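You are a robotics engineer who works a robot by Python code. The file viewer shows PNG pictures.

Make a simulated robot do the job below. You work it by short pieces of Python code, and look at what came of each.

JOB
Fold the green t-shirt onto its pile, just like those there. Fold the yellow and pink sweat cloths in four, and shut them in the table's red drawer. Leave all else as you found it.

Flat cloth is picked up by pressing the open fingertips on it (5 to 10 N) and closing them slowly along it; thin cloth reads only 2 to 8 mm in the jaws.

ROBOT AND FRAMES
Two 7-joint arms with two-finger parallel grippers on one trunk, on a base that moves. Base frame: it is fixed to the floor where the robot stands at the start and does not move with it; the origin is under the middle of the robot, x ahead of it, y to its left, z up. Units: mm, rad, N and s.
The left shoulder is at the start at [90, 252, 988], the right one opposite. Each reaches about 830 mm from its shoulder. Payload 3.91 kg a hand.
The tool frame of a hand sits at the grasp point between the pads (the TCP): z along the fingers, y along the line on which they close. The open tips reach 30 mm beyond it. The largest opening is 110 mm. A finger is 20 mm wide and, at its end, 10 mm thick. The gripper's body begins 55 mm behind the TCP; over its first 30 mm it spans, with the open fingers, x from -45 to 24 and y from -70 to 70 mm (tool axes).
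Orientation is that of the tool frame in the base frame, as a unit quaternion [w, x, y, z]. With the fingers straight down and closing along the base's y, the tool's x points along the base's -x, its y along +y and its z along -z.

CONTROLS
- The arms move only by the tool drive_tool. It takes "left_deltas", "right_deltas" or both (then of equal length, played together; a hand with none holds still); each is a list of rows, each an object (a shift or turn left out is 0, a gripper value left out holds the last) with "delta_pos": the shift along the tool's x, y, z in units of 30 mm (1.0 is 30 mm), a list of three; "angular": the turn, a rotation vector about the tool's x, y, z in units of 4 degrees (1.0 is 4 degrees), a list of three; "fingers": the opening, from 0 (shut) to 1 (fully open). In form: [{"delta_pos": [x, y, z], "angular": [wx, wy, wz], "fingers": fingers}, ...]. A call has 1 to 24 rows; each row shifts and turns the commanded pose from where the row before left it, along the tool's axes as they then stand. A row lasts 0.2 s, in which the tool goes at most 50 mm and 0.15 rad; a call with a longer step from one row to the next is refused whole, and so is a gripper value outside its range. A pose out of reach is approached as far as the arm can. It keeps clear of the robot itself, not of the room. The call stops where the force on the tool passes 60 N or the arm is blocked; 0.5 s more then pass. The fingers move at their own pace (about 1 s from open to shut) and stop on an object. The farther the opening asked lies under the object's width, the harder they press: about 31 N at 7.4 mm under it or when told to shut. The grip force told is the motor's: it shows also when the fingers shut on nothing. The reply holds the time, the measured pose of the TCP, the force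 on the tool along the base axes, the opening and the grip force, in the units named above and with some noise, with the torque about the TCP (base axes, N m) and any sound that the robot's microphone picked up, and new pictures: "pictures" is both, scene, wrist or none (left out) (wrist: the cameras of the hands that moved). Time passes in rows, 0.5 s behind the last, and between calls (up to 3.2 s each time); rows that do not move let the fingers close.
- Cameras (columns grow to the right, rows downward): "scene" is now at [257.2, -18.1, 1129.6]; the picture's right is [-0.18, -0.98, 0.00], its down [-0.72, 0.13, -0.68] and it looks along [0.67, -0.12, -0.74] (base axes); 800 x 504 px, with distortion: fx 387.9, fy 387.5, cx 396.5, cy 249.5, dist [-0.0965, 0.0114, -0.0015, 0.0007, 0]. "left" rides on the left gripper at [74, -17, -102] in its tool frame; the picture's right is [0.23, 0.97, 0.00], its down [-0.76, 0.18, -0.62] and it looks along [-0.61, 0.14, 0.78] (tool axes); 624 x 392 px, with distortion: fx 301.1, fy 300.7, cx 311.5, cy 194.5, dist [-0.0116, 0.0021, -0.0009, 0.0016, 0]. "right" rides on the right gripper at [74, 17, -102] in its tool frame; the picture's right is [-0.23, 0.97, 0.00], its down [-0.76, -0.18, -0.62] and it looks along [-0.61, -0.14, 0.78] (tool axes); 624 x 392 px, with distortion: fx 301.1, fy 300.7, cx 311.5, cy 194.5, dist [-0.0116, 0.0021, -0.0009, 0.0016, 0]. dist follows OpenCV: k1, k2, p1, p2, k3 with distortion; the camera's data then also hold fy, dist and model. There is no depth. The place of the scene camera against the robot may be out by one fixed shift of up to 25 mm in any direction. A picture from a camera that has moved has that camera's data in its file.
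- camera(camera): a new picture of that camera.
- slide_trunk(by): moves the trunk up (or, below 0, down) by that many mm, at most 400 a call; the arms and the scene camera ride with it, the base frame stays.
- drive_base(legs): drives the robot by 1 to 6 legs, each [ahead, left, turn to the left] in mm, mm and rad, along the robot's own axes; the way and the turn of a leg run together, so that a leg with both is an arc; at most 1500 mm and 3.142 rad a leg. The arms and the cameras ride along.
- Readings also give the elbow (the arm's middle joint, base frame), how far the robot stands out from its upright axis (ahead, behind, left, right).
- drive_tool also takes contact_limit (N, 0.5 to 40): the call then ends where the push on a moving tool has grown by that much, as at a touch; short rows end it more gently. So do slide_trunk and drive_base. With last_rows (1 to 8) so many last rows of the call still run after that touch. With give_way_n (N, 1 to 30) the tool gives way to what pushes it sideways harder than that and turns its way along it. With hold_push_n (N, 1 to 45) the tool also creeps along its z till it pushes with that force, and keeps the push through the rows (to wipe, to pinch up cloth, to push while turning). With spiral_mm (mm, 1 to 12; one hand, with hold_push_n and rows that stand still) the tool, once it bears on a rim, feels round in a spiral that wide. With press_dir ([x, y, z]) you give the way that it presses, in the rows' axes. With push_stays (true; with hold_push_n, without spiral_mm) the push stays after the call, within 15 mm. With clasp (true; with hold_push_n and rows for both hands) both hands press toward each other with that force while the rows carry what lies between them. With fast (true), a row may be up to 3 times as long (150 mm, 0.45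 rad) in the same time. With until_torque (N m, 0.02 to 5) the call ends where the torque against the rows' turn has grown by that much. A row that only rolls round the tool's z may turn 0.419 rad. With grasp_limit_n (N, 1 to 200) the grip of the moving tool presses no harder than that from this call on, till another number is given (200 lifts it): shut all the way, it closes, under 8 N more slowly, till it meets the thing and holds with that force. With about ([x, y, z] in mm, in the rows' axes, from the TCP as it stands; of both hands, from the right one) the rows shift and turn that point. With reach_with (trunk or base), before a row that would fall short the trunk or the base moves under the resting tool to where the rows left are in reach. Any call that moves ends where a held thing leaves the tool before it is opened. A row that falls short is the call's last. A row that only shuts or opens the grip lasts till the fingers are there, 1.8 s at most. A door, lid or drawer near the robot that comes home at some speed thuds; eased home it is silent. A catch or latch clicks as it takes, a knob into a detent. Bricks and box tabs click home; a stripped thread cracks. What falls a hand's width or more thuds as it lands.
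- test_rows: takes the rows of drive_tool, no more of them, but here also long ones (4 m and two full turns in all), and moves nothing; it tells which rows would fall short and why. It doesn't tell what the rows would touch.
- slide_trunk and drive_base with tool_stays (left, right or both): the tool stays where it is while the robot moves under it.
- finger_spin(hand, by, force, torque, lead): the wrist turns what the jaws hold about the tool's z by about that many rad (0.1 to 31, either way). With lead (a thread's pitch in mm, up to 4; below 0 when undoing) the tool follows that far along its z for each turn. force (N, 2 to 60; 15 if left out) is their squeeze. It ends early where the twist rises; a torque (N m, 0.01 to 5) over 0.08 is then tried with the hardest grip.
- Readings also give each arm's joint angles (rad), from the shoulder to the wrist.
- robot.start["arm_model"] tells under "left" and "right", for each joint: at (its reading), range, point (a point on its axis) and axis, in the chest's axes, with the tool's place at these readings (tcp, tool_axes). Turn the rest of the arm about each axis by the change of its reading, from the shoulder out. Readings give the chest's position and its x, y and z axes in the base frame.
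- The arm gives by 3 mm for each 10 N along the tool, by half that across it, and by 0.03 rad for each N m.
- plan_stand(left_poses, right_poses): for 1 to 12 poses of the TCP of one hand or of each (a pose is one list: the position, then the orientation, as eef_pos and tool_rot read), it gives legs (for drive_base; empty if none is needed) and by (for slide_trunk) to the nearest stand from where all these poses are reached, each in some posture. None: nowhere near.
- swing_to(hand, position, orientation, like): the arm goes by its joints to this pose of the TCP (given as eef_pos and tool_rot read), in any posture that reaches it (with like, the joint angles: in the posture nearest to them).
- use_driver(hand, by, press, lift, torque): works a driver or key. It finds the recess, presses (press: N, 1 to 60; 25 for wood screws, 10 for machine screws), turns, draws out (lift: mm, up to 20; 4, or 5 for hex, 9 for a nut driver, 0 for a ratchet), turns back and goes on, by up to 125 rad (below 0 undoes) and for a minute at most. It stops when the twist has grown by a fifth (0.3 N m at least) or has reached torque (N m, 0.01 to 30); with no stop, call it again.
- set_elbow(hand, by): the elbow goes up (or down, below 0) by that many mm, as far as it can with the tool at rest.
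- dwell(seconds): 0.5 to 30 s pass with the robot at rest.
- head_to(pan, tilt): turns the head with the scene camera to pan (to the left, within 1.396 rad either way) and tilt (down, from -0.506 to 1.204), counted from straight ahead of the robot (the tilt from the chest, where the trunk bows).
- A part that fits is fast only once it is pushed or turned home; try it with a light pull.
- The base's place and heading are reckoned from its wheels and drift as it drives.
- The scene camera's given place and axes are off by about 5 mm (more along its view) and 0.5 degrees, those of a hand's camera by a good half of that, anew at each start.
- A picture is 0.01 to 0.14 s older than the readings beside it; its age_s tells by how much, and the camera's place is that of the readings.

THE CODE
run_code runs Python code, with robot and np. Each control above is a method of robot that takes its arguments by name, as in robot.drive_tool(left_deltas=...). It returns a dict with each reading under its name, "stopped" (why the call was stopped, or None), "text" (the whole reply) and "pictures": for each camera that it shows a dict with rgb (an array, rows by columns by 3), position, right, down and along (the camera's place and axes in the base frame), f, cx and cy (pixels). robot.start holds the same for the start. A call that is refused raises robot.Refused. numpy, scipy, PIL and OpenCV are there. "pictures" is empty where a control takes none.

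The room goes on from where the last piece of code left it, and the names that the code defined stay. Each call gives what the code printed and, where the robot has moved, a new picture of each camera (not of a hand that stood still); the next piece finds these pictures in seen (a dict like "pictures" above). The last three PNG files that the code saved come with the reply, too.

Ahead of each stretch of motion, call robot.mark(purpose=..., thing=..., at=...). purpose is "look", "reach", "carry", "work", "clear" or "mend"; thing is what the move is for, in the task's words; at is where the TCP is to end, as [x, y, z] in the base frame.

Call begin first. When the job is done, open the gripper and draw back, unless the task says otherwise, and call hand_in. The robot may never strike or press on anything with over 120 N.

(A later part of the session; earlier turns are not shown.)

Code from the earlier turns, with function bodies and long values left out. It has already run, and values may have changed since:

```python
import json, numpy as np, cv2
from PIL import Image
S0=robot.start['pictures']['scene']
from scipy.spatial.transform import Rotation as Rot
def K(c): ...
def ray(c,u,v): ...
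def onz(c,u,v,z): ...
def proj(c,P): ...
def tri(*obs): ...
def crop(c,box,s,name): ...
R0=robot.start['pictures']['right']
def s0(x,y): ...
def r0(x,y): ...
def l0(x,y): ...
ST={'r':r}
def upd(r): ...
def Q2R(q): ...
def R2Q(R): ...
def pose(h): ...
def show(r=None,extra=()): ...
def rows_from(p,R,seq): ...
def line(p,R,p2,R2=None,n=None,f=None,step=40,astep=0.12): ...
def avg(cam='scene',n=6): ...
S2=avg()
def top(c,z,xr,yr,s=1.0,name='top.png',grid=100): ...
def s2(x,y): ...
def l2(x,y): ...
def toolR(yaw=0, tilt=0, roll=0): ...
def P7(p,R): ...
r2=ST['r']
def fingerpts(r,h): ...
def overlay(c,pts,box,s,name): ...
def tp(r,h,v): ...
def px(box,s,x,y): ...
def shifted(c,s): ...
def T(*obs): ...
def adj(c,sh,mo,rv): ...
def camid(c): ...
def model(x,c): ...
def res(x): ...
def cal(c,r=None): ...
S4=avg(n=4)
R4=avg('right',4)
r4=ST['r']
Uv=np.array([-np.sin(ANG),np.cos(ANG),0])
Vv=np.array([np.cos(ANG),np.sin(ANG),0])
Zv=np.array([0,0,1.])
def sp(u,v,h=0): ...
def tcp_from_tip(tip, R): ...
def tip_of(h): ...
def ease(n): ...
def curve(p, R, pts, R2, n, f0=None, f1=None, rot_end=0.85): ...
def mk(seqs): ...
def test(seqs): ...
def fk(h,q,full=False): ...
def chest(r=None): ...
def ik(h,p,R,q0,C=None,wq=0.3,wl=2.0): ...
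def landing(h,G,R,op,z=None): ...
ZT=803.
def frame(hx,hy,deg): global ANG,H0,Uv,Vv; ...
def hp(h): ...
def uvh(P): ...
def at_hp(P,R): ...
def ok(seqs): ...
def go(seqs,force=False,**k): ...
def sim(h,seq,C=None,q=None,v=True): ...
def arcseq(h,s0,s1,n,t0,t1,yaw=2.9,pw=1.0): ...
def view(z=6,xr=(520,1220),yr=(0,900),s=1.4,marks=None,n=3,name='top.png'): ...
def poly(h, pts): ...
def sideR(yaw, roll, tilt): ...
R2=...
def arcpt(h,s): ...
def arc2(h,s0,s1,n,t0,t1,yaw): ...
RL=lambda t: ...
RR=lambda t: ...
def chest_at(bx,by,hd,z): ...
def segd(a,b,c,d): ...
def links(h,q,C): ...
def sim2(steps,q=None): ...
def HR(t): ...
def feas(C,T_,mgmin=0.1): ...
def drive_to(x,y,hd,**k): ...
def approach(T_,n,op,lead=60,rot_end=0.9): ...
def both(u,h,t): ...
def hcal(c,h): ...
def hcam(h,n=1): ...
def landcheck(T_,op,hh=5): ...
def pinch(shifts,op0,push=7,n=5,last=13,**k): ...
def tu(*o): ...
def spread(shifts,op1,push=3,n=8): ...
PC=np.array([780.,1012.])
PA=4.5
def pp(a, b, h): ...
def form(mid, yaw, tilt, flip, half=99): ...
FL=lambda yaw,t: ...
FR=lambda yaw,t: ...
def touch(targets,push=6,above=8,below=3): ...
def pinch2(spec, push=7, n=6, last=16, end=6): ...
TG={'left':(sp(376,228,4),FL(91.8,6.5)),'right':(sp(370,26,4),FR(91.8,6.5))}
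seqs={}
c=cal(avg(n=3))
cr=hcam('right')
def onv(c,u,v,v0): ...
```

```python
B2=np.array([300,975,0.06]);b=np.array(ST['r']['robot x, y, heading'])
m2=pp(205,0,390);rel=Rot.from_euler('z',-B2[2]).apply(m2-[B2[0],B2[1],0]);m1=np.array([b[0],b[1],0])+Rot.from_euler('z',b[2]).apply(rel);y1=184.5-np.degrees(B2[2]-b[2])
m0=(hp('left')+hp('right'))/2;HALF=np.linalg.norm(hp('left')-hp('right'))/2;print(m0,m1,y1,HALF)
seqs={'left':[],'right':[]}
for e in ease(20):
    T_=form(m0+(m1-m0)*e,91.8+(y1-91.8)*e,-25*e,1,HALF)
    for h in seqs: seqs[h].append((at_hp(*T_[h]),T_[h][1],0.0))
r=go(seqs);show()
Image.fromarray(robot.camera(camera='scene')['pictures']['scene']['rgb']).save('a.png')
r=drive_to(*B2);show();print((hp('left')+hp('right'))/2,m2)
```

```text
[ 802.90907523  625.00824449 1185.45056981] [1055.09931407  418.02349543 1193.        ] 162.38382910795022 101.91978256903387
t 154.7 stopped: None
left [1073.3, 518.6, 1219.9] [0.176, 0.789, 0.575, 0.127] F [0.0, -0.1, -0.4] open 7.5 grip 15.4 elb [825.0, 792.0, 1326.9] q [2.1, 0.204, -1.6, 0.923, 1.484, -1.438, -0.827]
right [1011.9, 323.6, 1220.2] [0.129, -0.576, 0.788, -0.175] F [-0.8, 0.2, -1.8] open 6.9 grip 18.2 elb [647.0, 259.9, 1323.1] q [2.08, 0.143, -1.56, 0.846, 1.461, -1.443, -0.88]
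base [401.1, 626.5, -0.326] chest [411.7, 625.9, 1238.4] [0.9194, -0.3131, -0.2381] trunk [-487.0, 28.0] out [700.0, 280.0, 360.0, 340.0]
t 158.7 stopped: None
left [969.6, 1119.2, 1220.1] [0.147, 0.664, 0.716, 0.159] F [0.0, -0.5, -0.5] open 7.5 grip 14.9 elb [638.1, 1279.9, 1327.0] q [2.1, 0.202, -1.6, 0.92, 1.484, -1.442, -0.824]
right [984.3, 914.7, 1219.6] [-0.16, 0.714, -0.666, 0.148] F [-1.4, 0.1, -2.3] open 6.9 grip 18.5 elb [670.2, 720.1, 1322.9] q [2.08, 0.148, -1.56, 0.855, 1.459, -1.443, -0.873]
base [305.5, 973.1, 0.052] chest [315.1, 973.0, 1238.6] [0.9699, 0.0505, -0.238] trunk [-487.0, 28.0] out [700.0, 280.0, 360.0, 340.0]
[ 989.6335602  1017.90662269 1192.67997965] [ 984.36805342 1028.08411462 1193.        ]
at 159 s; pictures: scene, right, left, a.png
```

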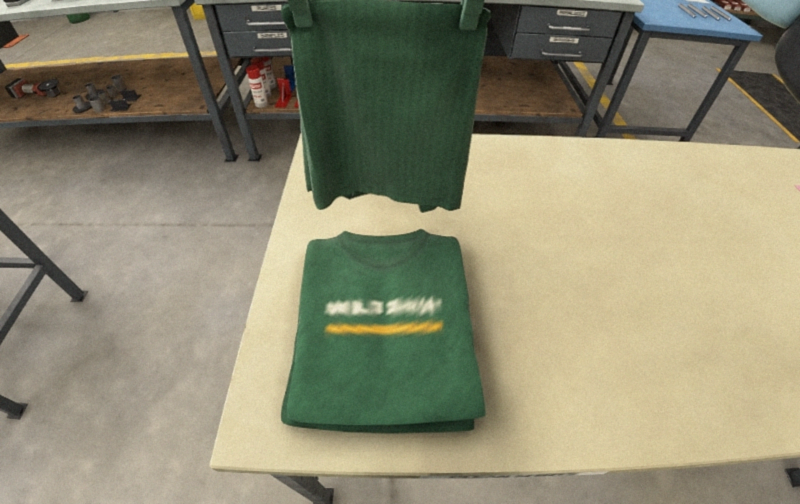

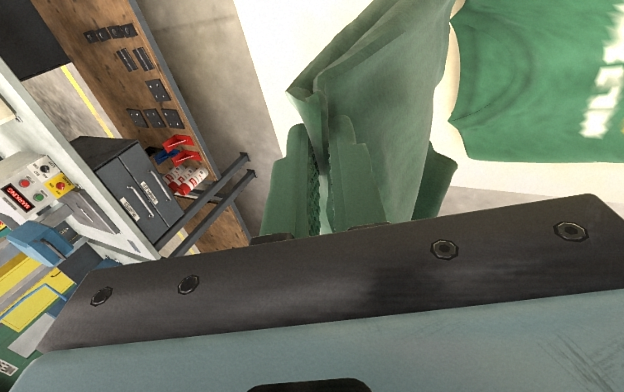

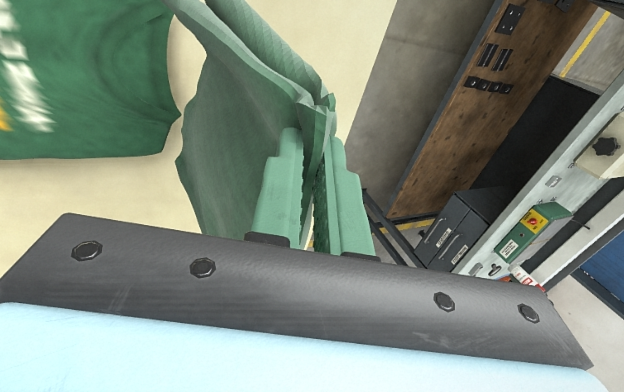

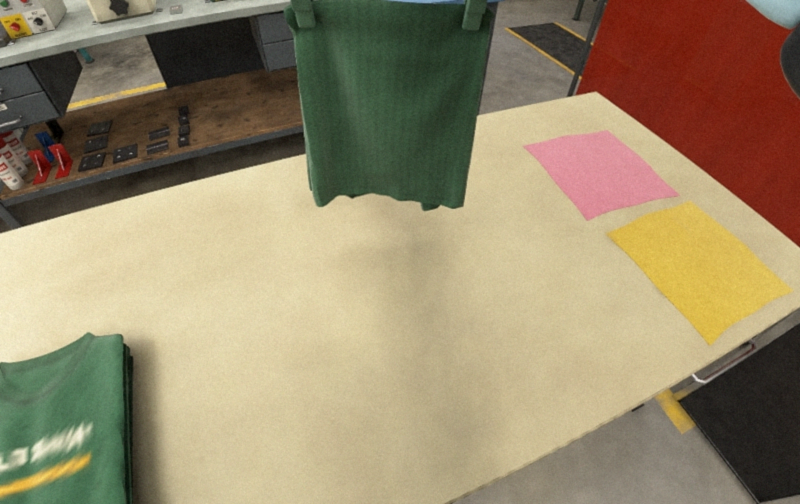

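```python
MP=[pp(-175,-136,0),pp(175,-136,0),pp(-175,136,0),pp(175,136,0),pp(-172,-150,0),pp(-172,150,0),pp(172,-150,0),pp(172,150,0)]
c=view(z=35,xr=(540,1060),yr=(780,1260),s=2,marks=MP,n=5);S9=c
cl=hcam('left',3);cr=hcam('right',3)
def pab(P):
    t=np.radians(PA);d=np.array(P)[:2]-PC;return np.array([d[0]*np.cos(t)+d[1]*np.sin(t),-d[0]*np.sin(t)+d[1]*np.cos(t),P[2]-ZT]).round()
def tq(*o):
    P,e=tri(*o);return pab(P),e
print('pile far right corner',tq((c,458,238),(cl,163,151)))
print('pile far left corner',tq((c,309,241),(cr,467,156)))
print('pile collar R',tq((c,423,230),(cl,181,115)))
print('pile collar L',tq((c,347,231),(cr,448,122)))
print('hem right',tq((c,460,209),(cl,176,163)))
print({h:pab(hp(h)) for h in TG})
crop(c,(280,150,500,280),5,'a.png')
```

```text
pile far right corner (array([ 160., -137.,   30.]), [0.3, 0.3])
pile far left corner (array([156., 138.,  30.]), [1.6, 1.6])
pile collar R (array([190., -75.,  20.]), [1.2, 1.2])
pile collar L (array([186.,  73.,  26.]), [1.9, 1.9])
hem right (array([ 177., -132.,   84.]), [5.3, 5.3])
{'left': array([210.,  92., 390.]), 'right': array([ 209., -113.,  389.])}
at 160 s; pictures: top.png, a.png
```

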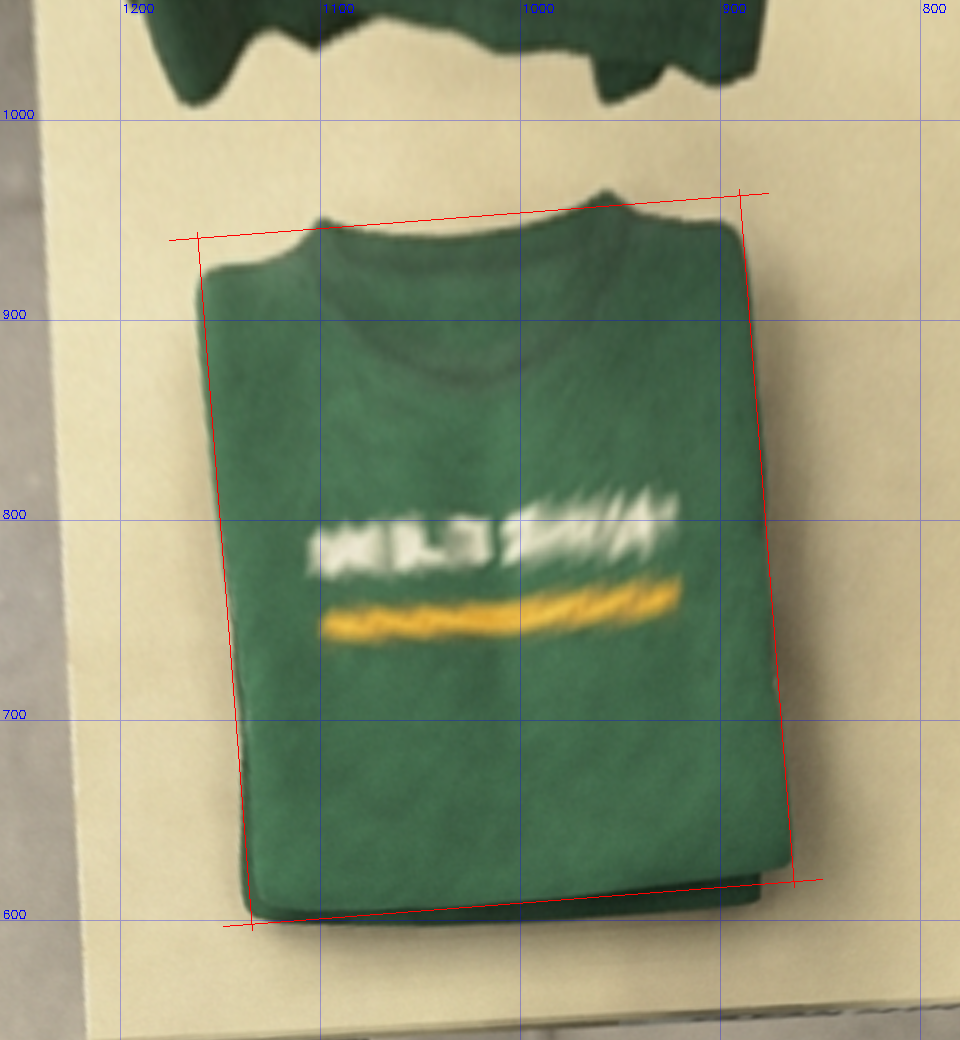

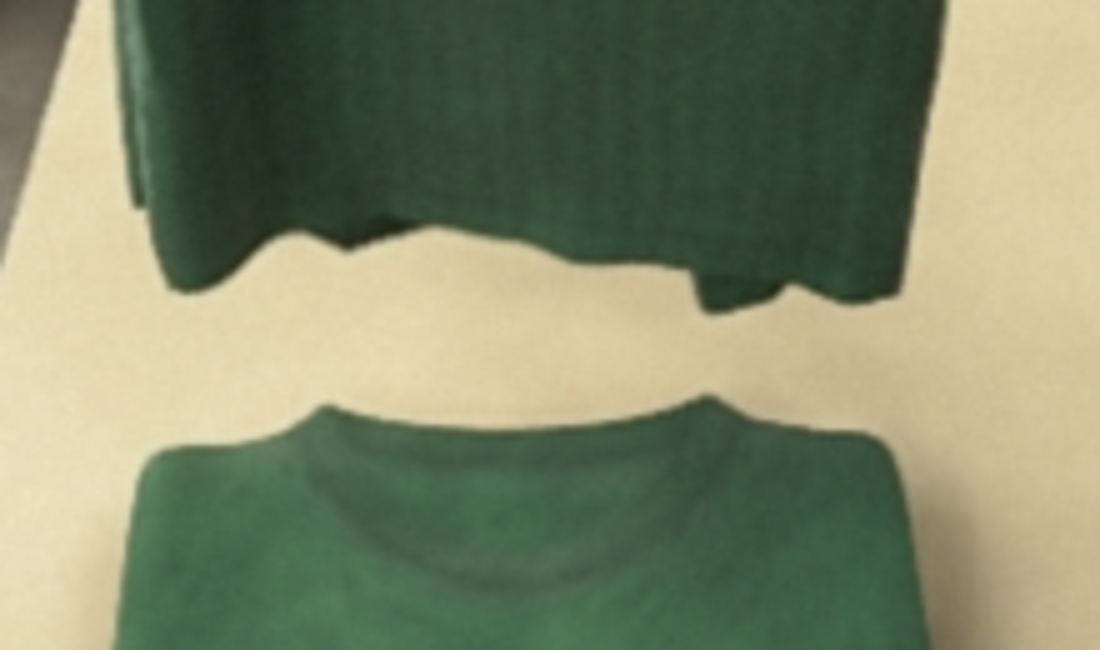

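```python
from scipy.interpolate import PchipInterpolator
def spline_form(wps,n,f=0.0):
    # wps: (a,b,h,tilt), the first is where the hands are now
    W=np.array(wps,float);s=np.r_[0,np.cumsum(np.linalg.norm(np.diff(W[:,:3],axis=0),axis=1))];I=PchipInterpolator(s,W)
    seqs={'left':[],'right':[]}
    for e in ease(n):
        w=I(e*s[-1]);T_=form(pp(*w[:3]),184.5,w[3],1,HALF)
        for h in seqs: seqs[h].append((at_hp(*T_[h]),T_[h][1],f))
    return seqs
robot.mark(purpose="carry", thing="green t-shirt, lay it on its pile", at=pp(-155,102,80).round().tolist())
r=go(spline_form([(209.5,-10.5,390,-25),(210,-2,355,-25),(195,1,335,-25),(145,1,318,-24),(85,1,277,-22)],14));show()
crop(avg(n=3),(250,100,530,440),3,'a.png')
```

```text
t 163.5 stopped: None
left [845.8, 1121.4, 1107.4] [0.13, 0.668, 0.72, 0.14] F [0.3, -0.1, -0.3] open 7.5 grip 15.1 elb [613.0, 1379.0, 1286.0] q [1.986, 0.511, -1.663, 1.689, 1.365, -1.41, -0.346]
right [861.5, 918.2, 1108.0] [-0.14, 0.722, -0.665, 0.128] F [-0.8, 0.5, -2.1] open 6.9 grip 17.5 elb [664.1, 631.0, 1283.0] q [1.967, 0.422, -1.639, 1.62, 1.361, -1.412, -0.377]
base [305.4, 973.3, 0.052] chest [314.3, 973.9, 1239.3] [0.9708, 0.0506, -0.2345] trunk [-487.0, 28.0] out [580.0, 280.0, 460.0, 420.0]
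at 164 s; pictures: scene, right, left, a.png
```

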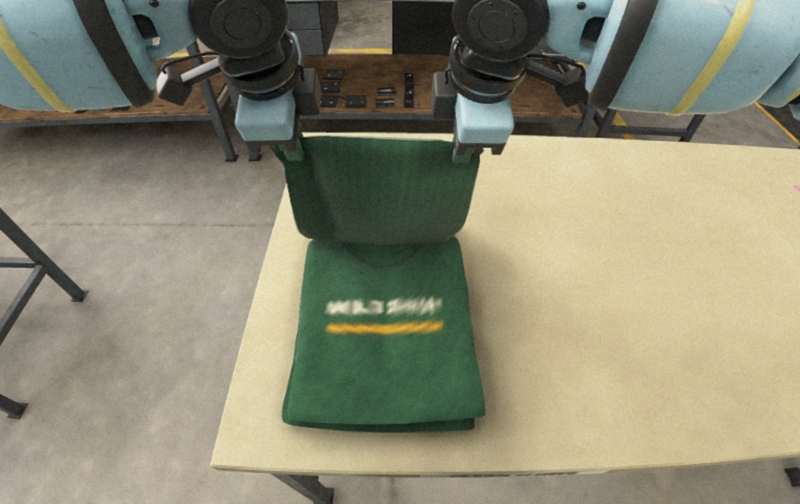

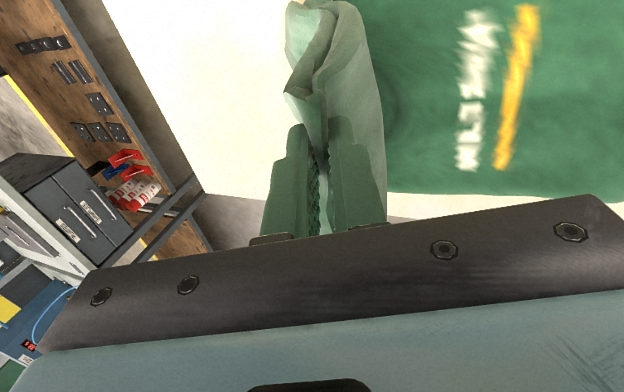

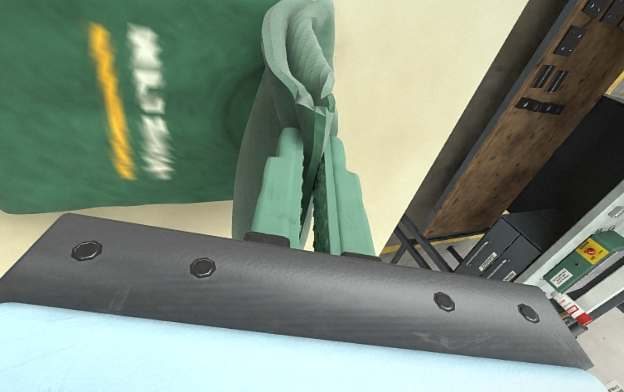

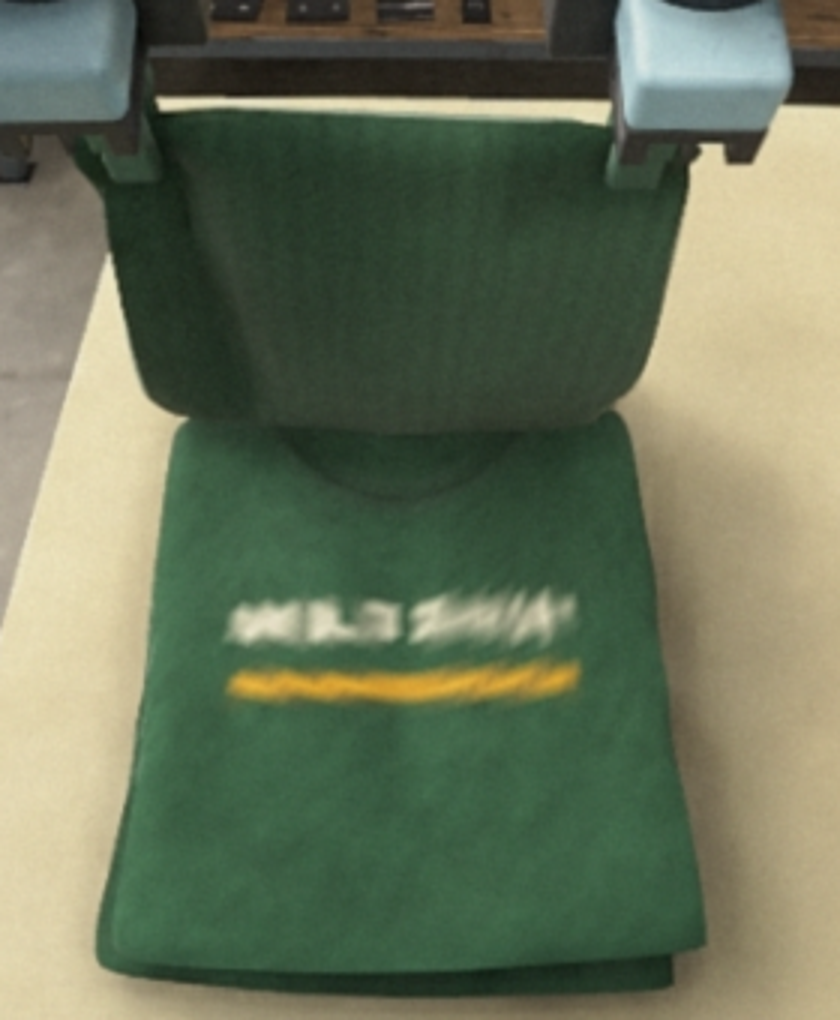

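```python
r=go(spline_form([(85,1,277,-22),(8,1,210,-26),(-65,1,135,-33),(-132,2,64,-42)],16));show()
c=view(z=52,xr=(540,1060),yr=(780,1260),s=2,marks=MP,n=4)
```

```text
t 171.0 stopped: None
left [620.4, 1102.7, 889.8] [0.244, 0.634, 0.686, 0.263] F [0.5, -0.2, 0.4] open 7.5 grip 14.5 elb [609.9, 1361.0, 1129.9] q [1.529, 0.44, -2.161, 2.37, 0.248, -1.724, 0.6]
right [637.2, 901.3, 889.0] [-0.264, 0.683, -0.635, 0.246] F [-1.0, -0.2, -3.0] open 6.9 grip 18.0 elb [652.0, 635.0, 1125.0] q [1.517, 0.394, -2.128, 2.327, 0.258, -1.703, 0.552]
base [305.4, 973.3, 0.052] chest [315.6, 973.9, 1238.1] [0.9695, 0.0505, -0.2399] trunk [-487.0, 28.0] out [400.0, 280.0, 450.0, 430.0]
at 171 s; pictures: scene, right, left, top.png
```

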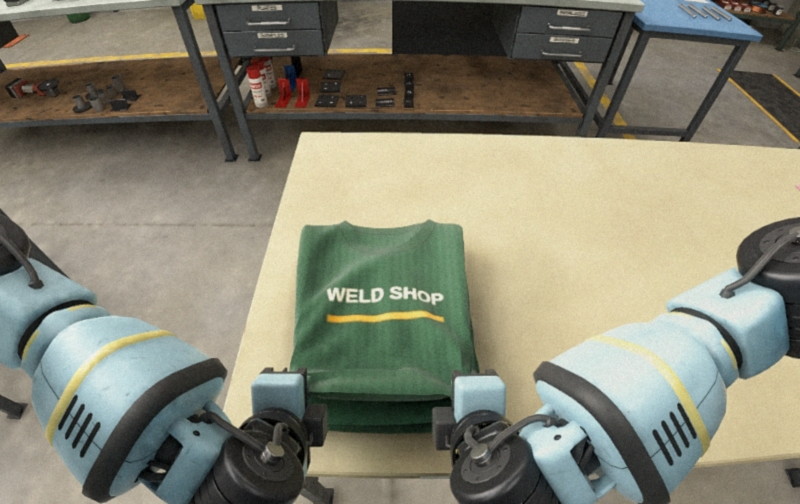

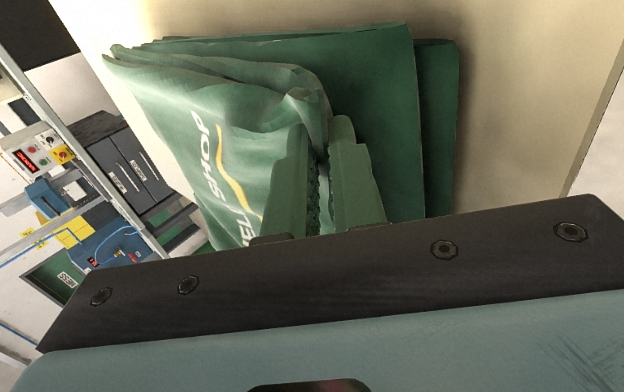

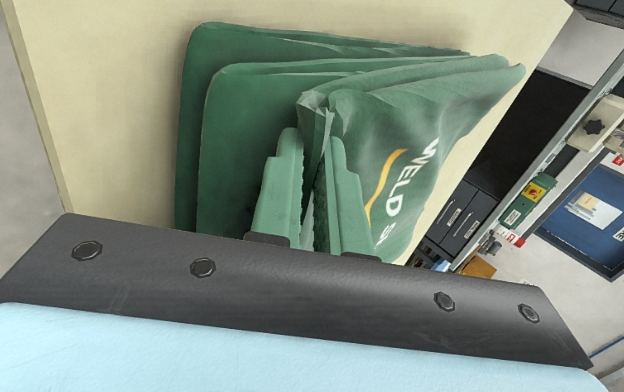

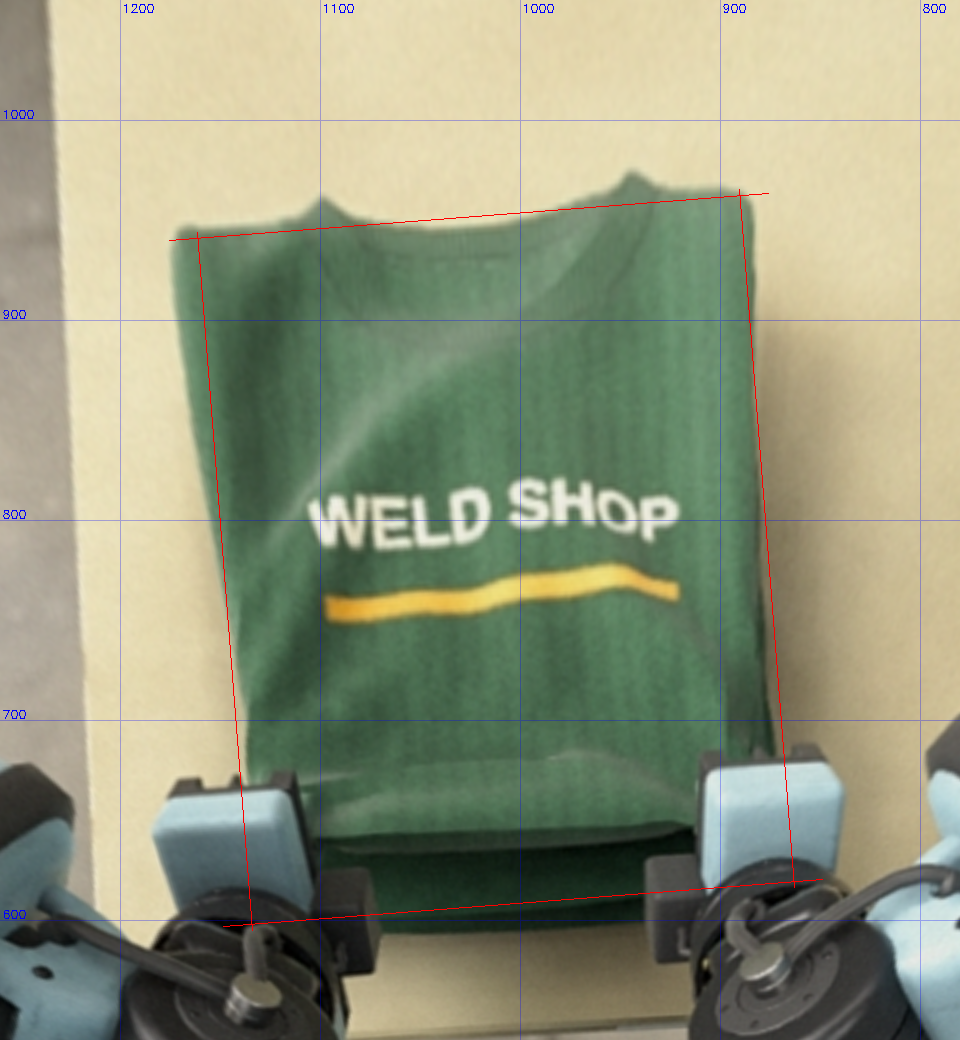

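```python
def poly_form(pts):
    out={}
    for h in('left','right'):
        out[h]=poly(h,[(*form(pp(a,b,hh),184.5,t,1,HALF+w)[h],f,n) for a,b,hh,t,w,f,n in pts])
    return out
robot.mark(purpose="clear", thing="green t-shirt, let go on the pile", at=pp(-195,102,150).round().tolist())
seqs=poly_form([(-148,1,57,-41,0,0,3),(-149,1,58,-40,0,0.27,3),(-183,1,68,-29,0,0.3,4),(-192,1,115,-12,10,0.3,4)])
r=go(seqs);show()
c=view(z=52,xr=(540,1060),yr=(780,1260),s=2,marks=MP,n=4)
```

```text
t 175.0 stopped: None
left [573.4, 1108.3, 947.3] [0.071, 0.674, 0.731, 0.079] F [0.1, 0.1, 0.2] open 32.8 grip 0.1 elb [601.0, 1401.9, 1181.0] q [1.66, 0.588, -1.859, 2.485, 1.0, -1.534, 0.41]
right [590.8, 885.4, 947.7] [-0.075, 0.731, -0.675, 0.069] F [-0.7, 0.1, -0.9] open 32.2 grip 0.0 elb [649.2, 592.0, 1176.0] q [1.642, 0.543, -1.822, 2.438, 1.023, -1.534, 0.347]
base [305.4, 973.3, 0.052] chest [315.2, 973.9, 1238.4] [0.9698, 0.0505, -0.2385] trunk [-487.0, 28.0] out [390.0, 280.0, 480.0, 470.0]
at 175 s; pictures: scene, right, left, top.png
```

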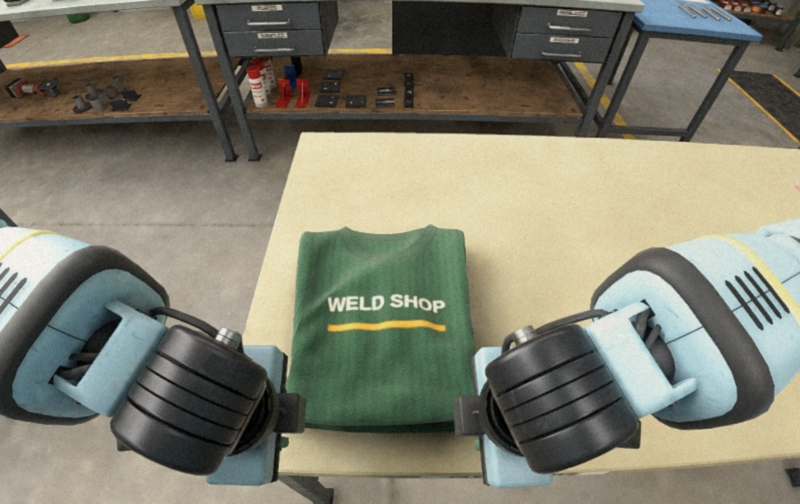

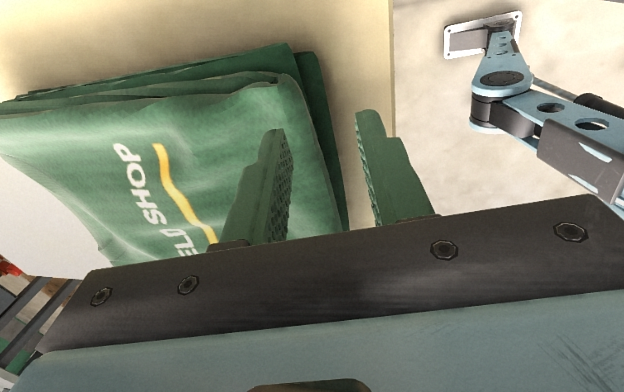

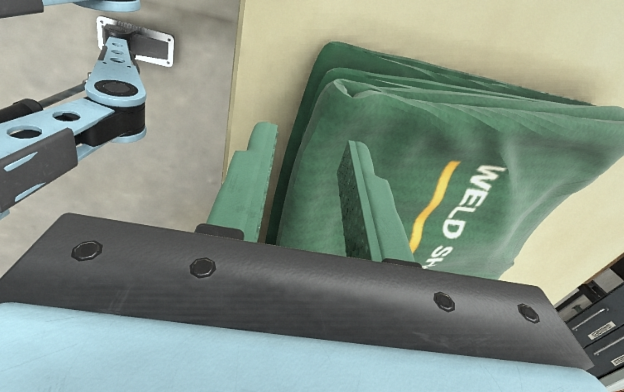

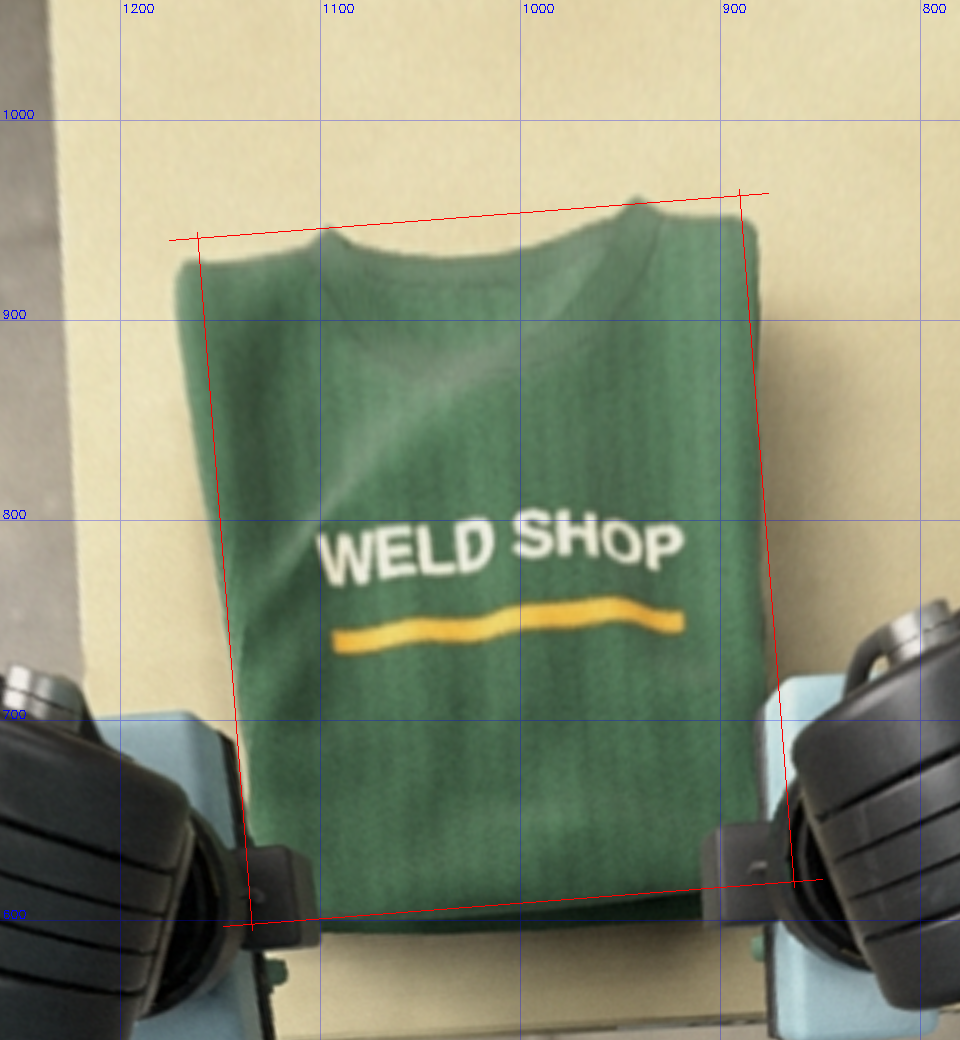

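```python
crop(avg('left',3),(260,20,624,290),3,'a.png');crop(avg('right',3),(0,20,364,290),3,'b.png')
top(cal(S4,r4),ZT+1,(540,1400),(-480,120),1.4,'c.png',50);
```

```text
at 175 s; pictures: a.png, b.png, c.png
```

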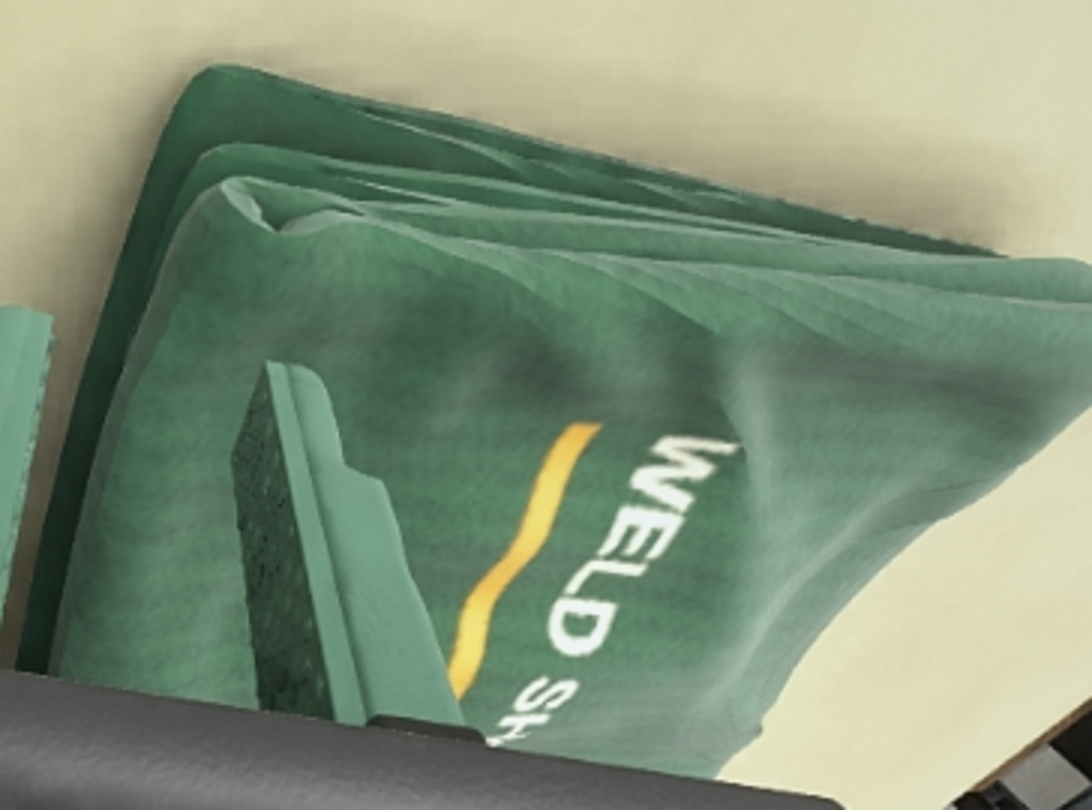

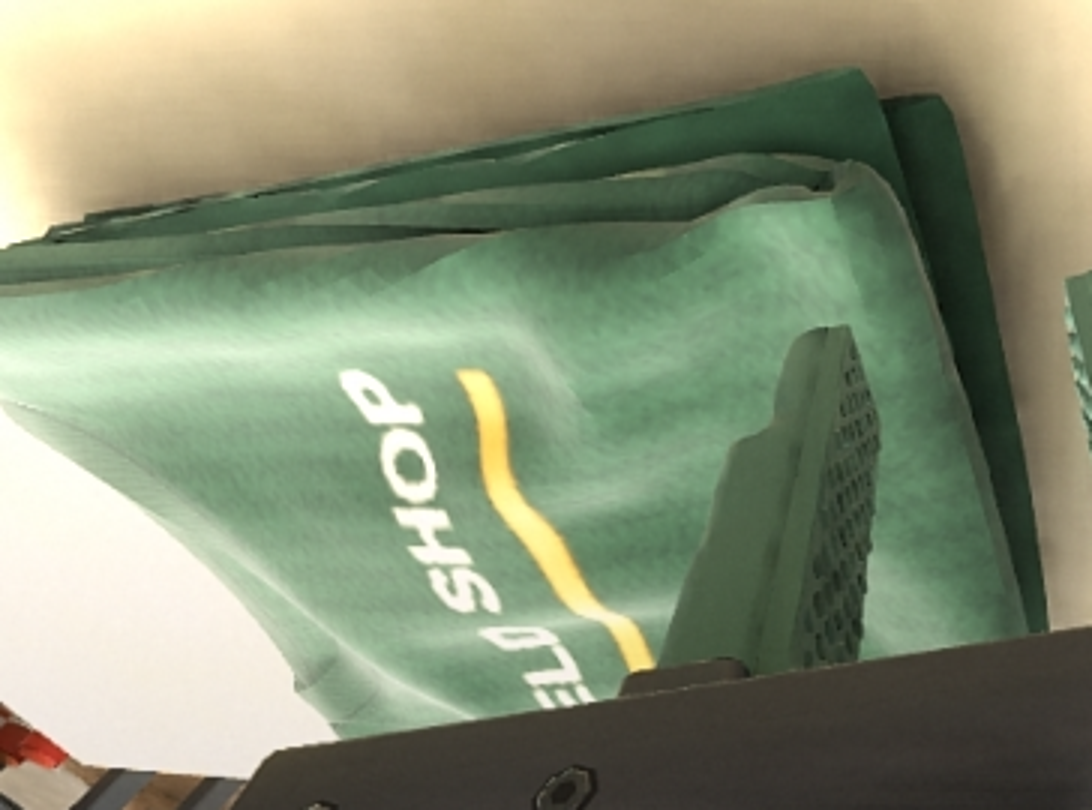

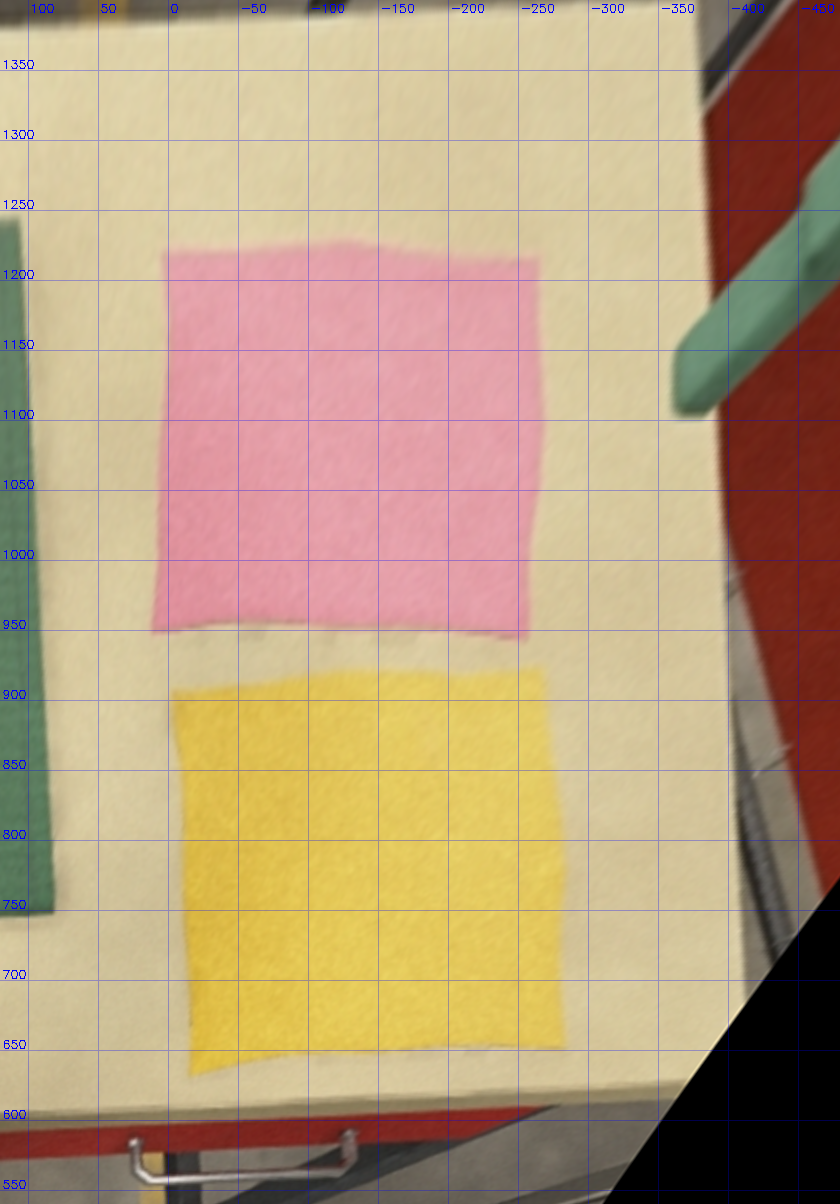

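```python
cl=hcam('left',2);cr=hcam('right',2);c=cal(avg(n=3));b=np.array(ST['r']['robot x, y, heading'])
def rb(P): return Rot.from_euler('z',-b[2]).apply(np.array(P)-[b[0],b[1],0]).round()
for uv in((444,27),(445,60),(521,11),(521,45)): print('foot',rb(onz(cr,*uv,15)))
def ony(cc,u,v,y):
    o,d=ray(cc,u,v);o=Rot.from_euler('z',-b[2]).apply(o-[b[0],b[1],0]);d=Rot.from_euler('z',-b[2]).apply(d);return (o+d*(y-o[1])/d[1]).round()
for y in(-150,-170,-190): print(y,ony(cr,500,79,y),ony(cr,472,82,y),ony(cr,595,124,y))
print('stripe R',tq((c,445.5,329),(cr,157,145)),'stripe L',tq((c,328,328.5),(cl,453,161)))
print('collar R',tq((c,431,225),(cl,513,263)),'collar L',tq((c,347,227),(cr,100,247)))
crop(c,(270,210,500,440),4,'a.png')
```

```text
foot [117.  71.  15.]
foot [108. 165.  15.]
foot [-76.  63.  15.]
foot [-93. 152.  15.]
-150 [ 233. -150.  985.] [ 237. -150.  985.] [ 226. -150. 1004.]
-170 [ 247. -170. 1034.] [ 248. -170. 1034.] [ 246. -170. 1038.]
-190 [ 262. -190. 1084.] [ 259. -190. 1084.] [ 266. -190. 1072.]
stripe R (array([-43., -92.,  63.]), [3.4, 3.4]) stripe L (array([-41.,  81.,  59.]), [1.3, 1.3])
collar R (array([181., -86.,  45.]), [1.2, 1.2]) collar L (array([186.,  68.,  39.]), [3.2, 3.2])
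at 175 s; pictures: a.png
```

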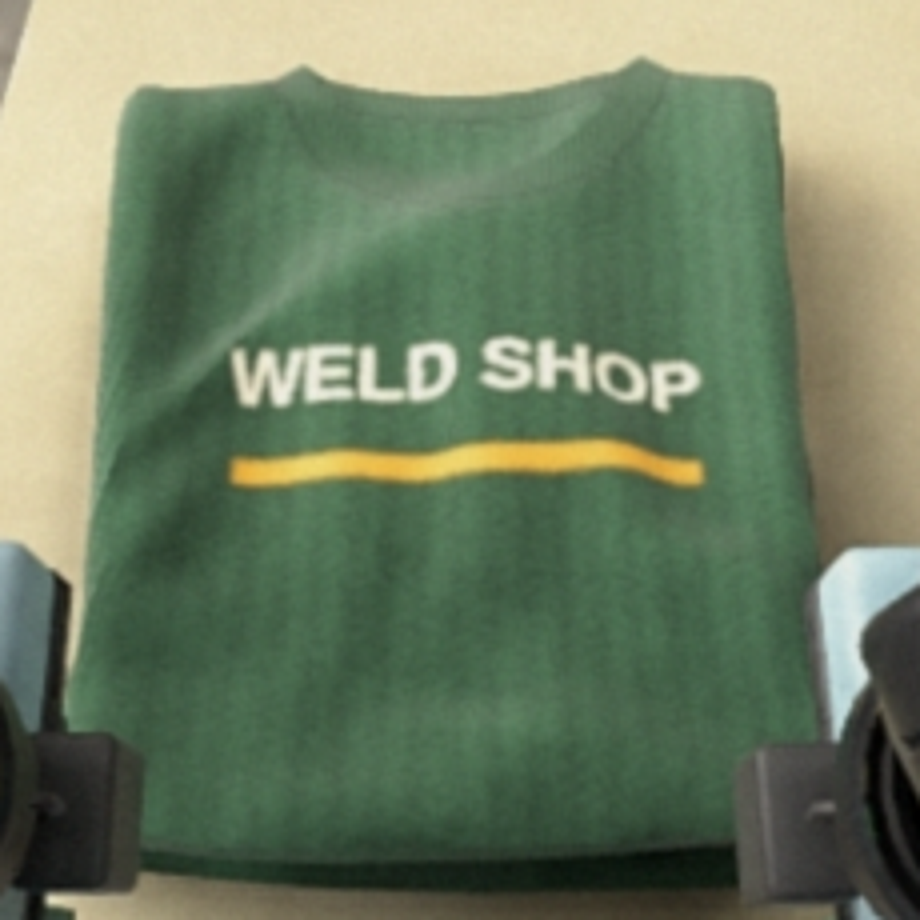

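```python
for y in(100,115,135): print(y,ony(cr,500,80,y),ony(cr,472,82,y),ony(cr,560,112,y),ony(cr,595,124,y),'| right leg',ony(cl,115,87,-y),ony(cl,145,92,-y))
for x in(1082,):
  for by in(-130,):
    print(robot.plan_stand(left_poses=[P7([x,-15,835],sideR(0,-90,0))],right_poses=[P7([x,-240,835],sideR(0,90,0))])['text'],b)
```

```text
100 [ 52. 100. 377.] [102. 100. 371.] [  3. 100. 532.] [-24. 100. 577.] | right leg [  43. -100.  384.] [  97. -100.  386.]
115 [ 41. 115. 340.] [ 94. 115. 334.] [-10. 115. 504.] [-39. 115. 552.] | right leg [  33. -115.  350.] [  90. -115.  352.]
135 [ 27. 135. 291.] [ 83. 135. 284.] [-28. 135. 466.] [-59. 135. 517.] | right leg [  20. -135.  305.] [  81. -135.  307.]
legs: [[225.0, -1050.0, 0.0]]
by: -100.0 [305.4   973.3     0.052]
at 175 s; pictures: scene
```

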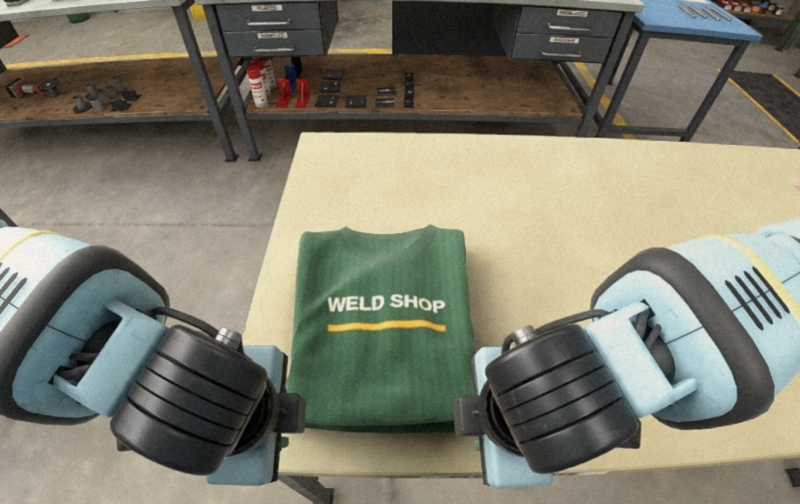

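```python
cS0=cal(S0,robot.start);cR0=hcal(R0,'right');cS4=cal(S4,r4);cS2=cal(S2,r2);cR2=hcal(R2,'right');cR4=hcal(R4,'right')
print('post base',tri((cS0,550,396),(cR0,268,57),(cS4,660,440),(cR2,167,81)))
crop(S0,(520,0,800,504),2,'a.png');crop(R0,(0,0,330,330),3,'b.png');crop(S4,(560,0,800,504),2,'c.png')
```

```text
Traceback (most recent call last):
  File "code70", line 2, in <module>
    cS0=cal(S0,robot.start);cR0=hcal(R0,'right');cS4=cal(S4,r4);cS2=cal(S2,r2);cR2=hcal(R2,'right');cR4=hcal(R4,'right')
                                                                                   ~~~~^^^^^^^^^^^^
  File "code40", line 10, in hcal
    def hcal(c,h): return adj(c,np.zeros(3),HC[h][:3],HC[h][3:6]/100)
                          ~~~^^^^^^^^^^^^^^^^^^^^^^^^^^^^^^^^^^^^^^^^
  File "code11", line 3, in adj
    d=dict(c); M=np.array([c['right'],c['down'],c['along']]).T
TypeError: Single rotation is not subscriptable.
at 175 s; pictures: none, as the robot has not moved
```

```python
cS0=cal(S0,robot.start);cR0=hcal(R0,'right');cS4=cal(S4,r4);cS2=cal(S2,r2)
print('post base',tri((cS0,550,396),(cR0,268,57),(cS4,660,440)))
crop(S0,(520,0,800,504),2,'a.png');crop(R0,(0,0,330,330),3,'b.png');crop(S4,(560,0,800,504),2,'c.png')
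```

```text
post base (array([ 622.2, -537.5,   32.2]), [6.4, 4.5, 1.9])
at 175 s; pictures: a.png, b.png, c.png
```

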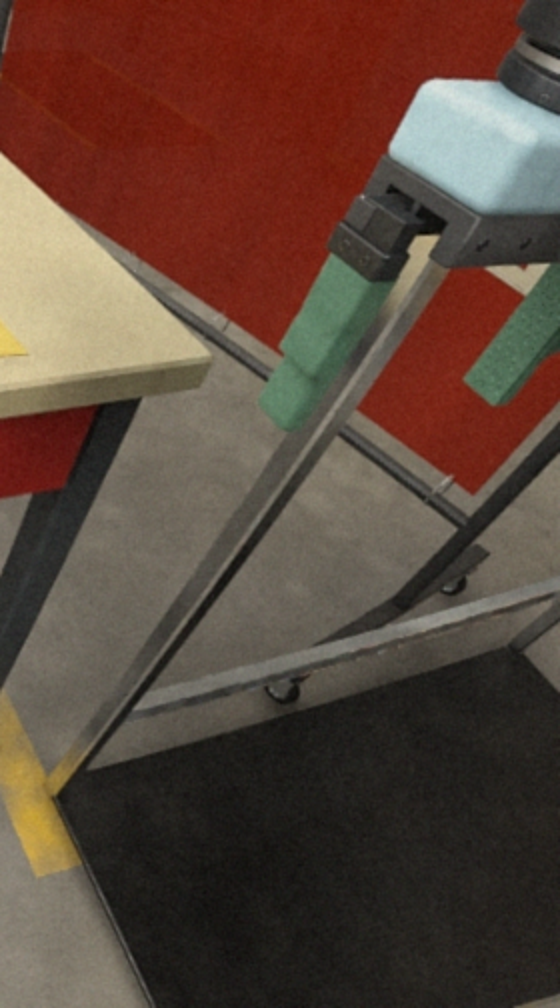

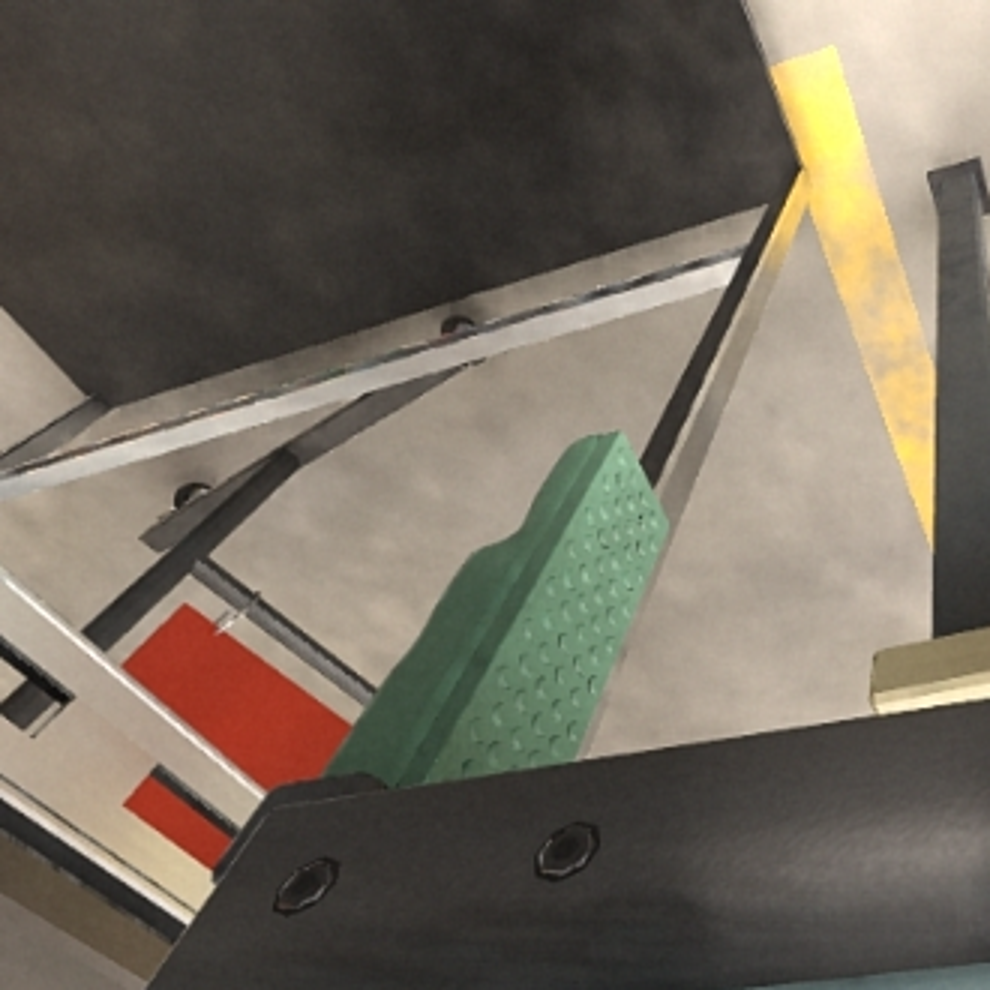

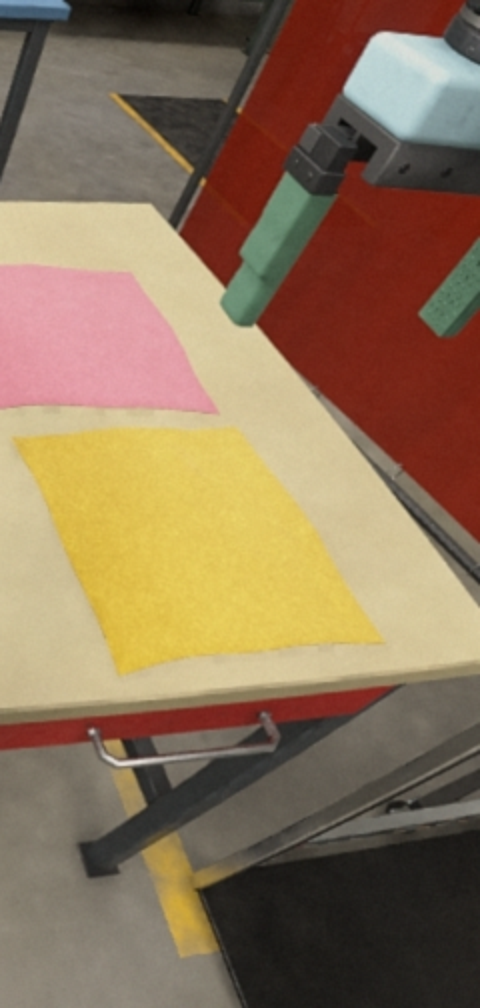

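```python
robot.mark(purpose="reach", thing="yellow sweat cloth", at=[590,170,947])
r=drive_to(300,130,-0.2);show()
r=upd(robot.head_to(pan=-0.45,tilt=0.75))
S10=cal(avg(n=4));r10=ST['r']
top(S10,ZT+1,(540,1400),(-480,120),1.4,'c.png',50);
```

```text
t 182.9 stopped: None
left [605.6, 203.2, 947.0] [0.08, 0.75, 0.653, 0.071] F [0.2, 0.0, 0.2] open 32.8 grip 0.1 elb [696.0, 484.1, 1181.0] q [1.66, 0.588, -1.859, 2.485, 0.998, -1.536, 0.41]
right [574.7, -17.9, 947.4] [0.068, -0.653, 0.75, -0.076] F [-0.6, 0.1, -0.6] open 32.2 grip 0.0 elb [569.1, -317.0, 1175.0] q [1.641, 0.541, -1.822, 2.438, 1.021, -1.536, 0.349]
base [315.5, 131.0, -0.171] chest [324.5, 128.0, 1238.3] [0.9579, -0.1597, -0.2384] trunk [-487.0, 28.0] out [390.0, 280.0, 480.0, 470.0]
at 184 s; pictures: scene, right, left, c.png
```

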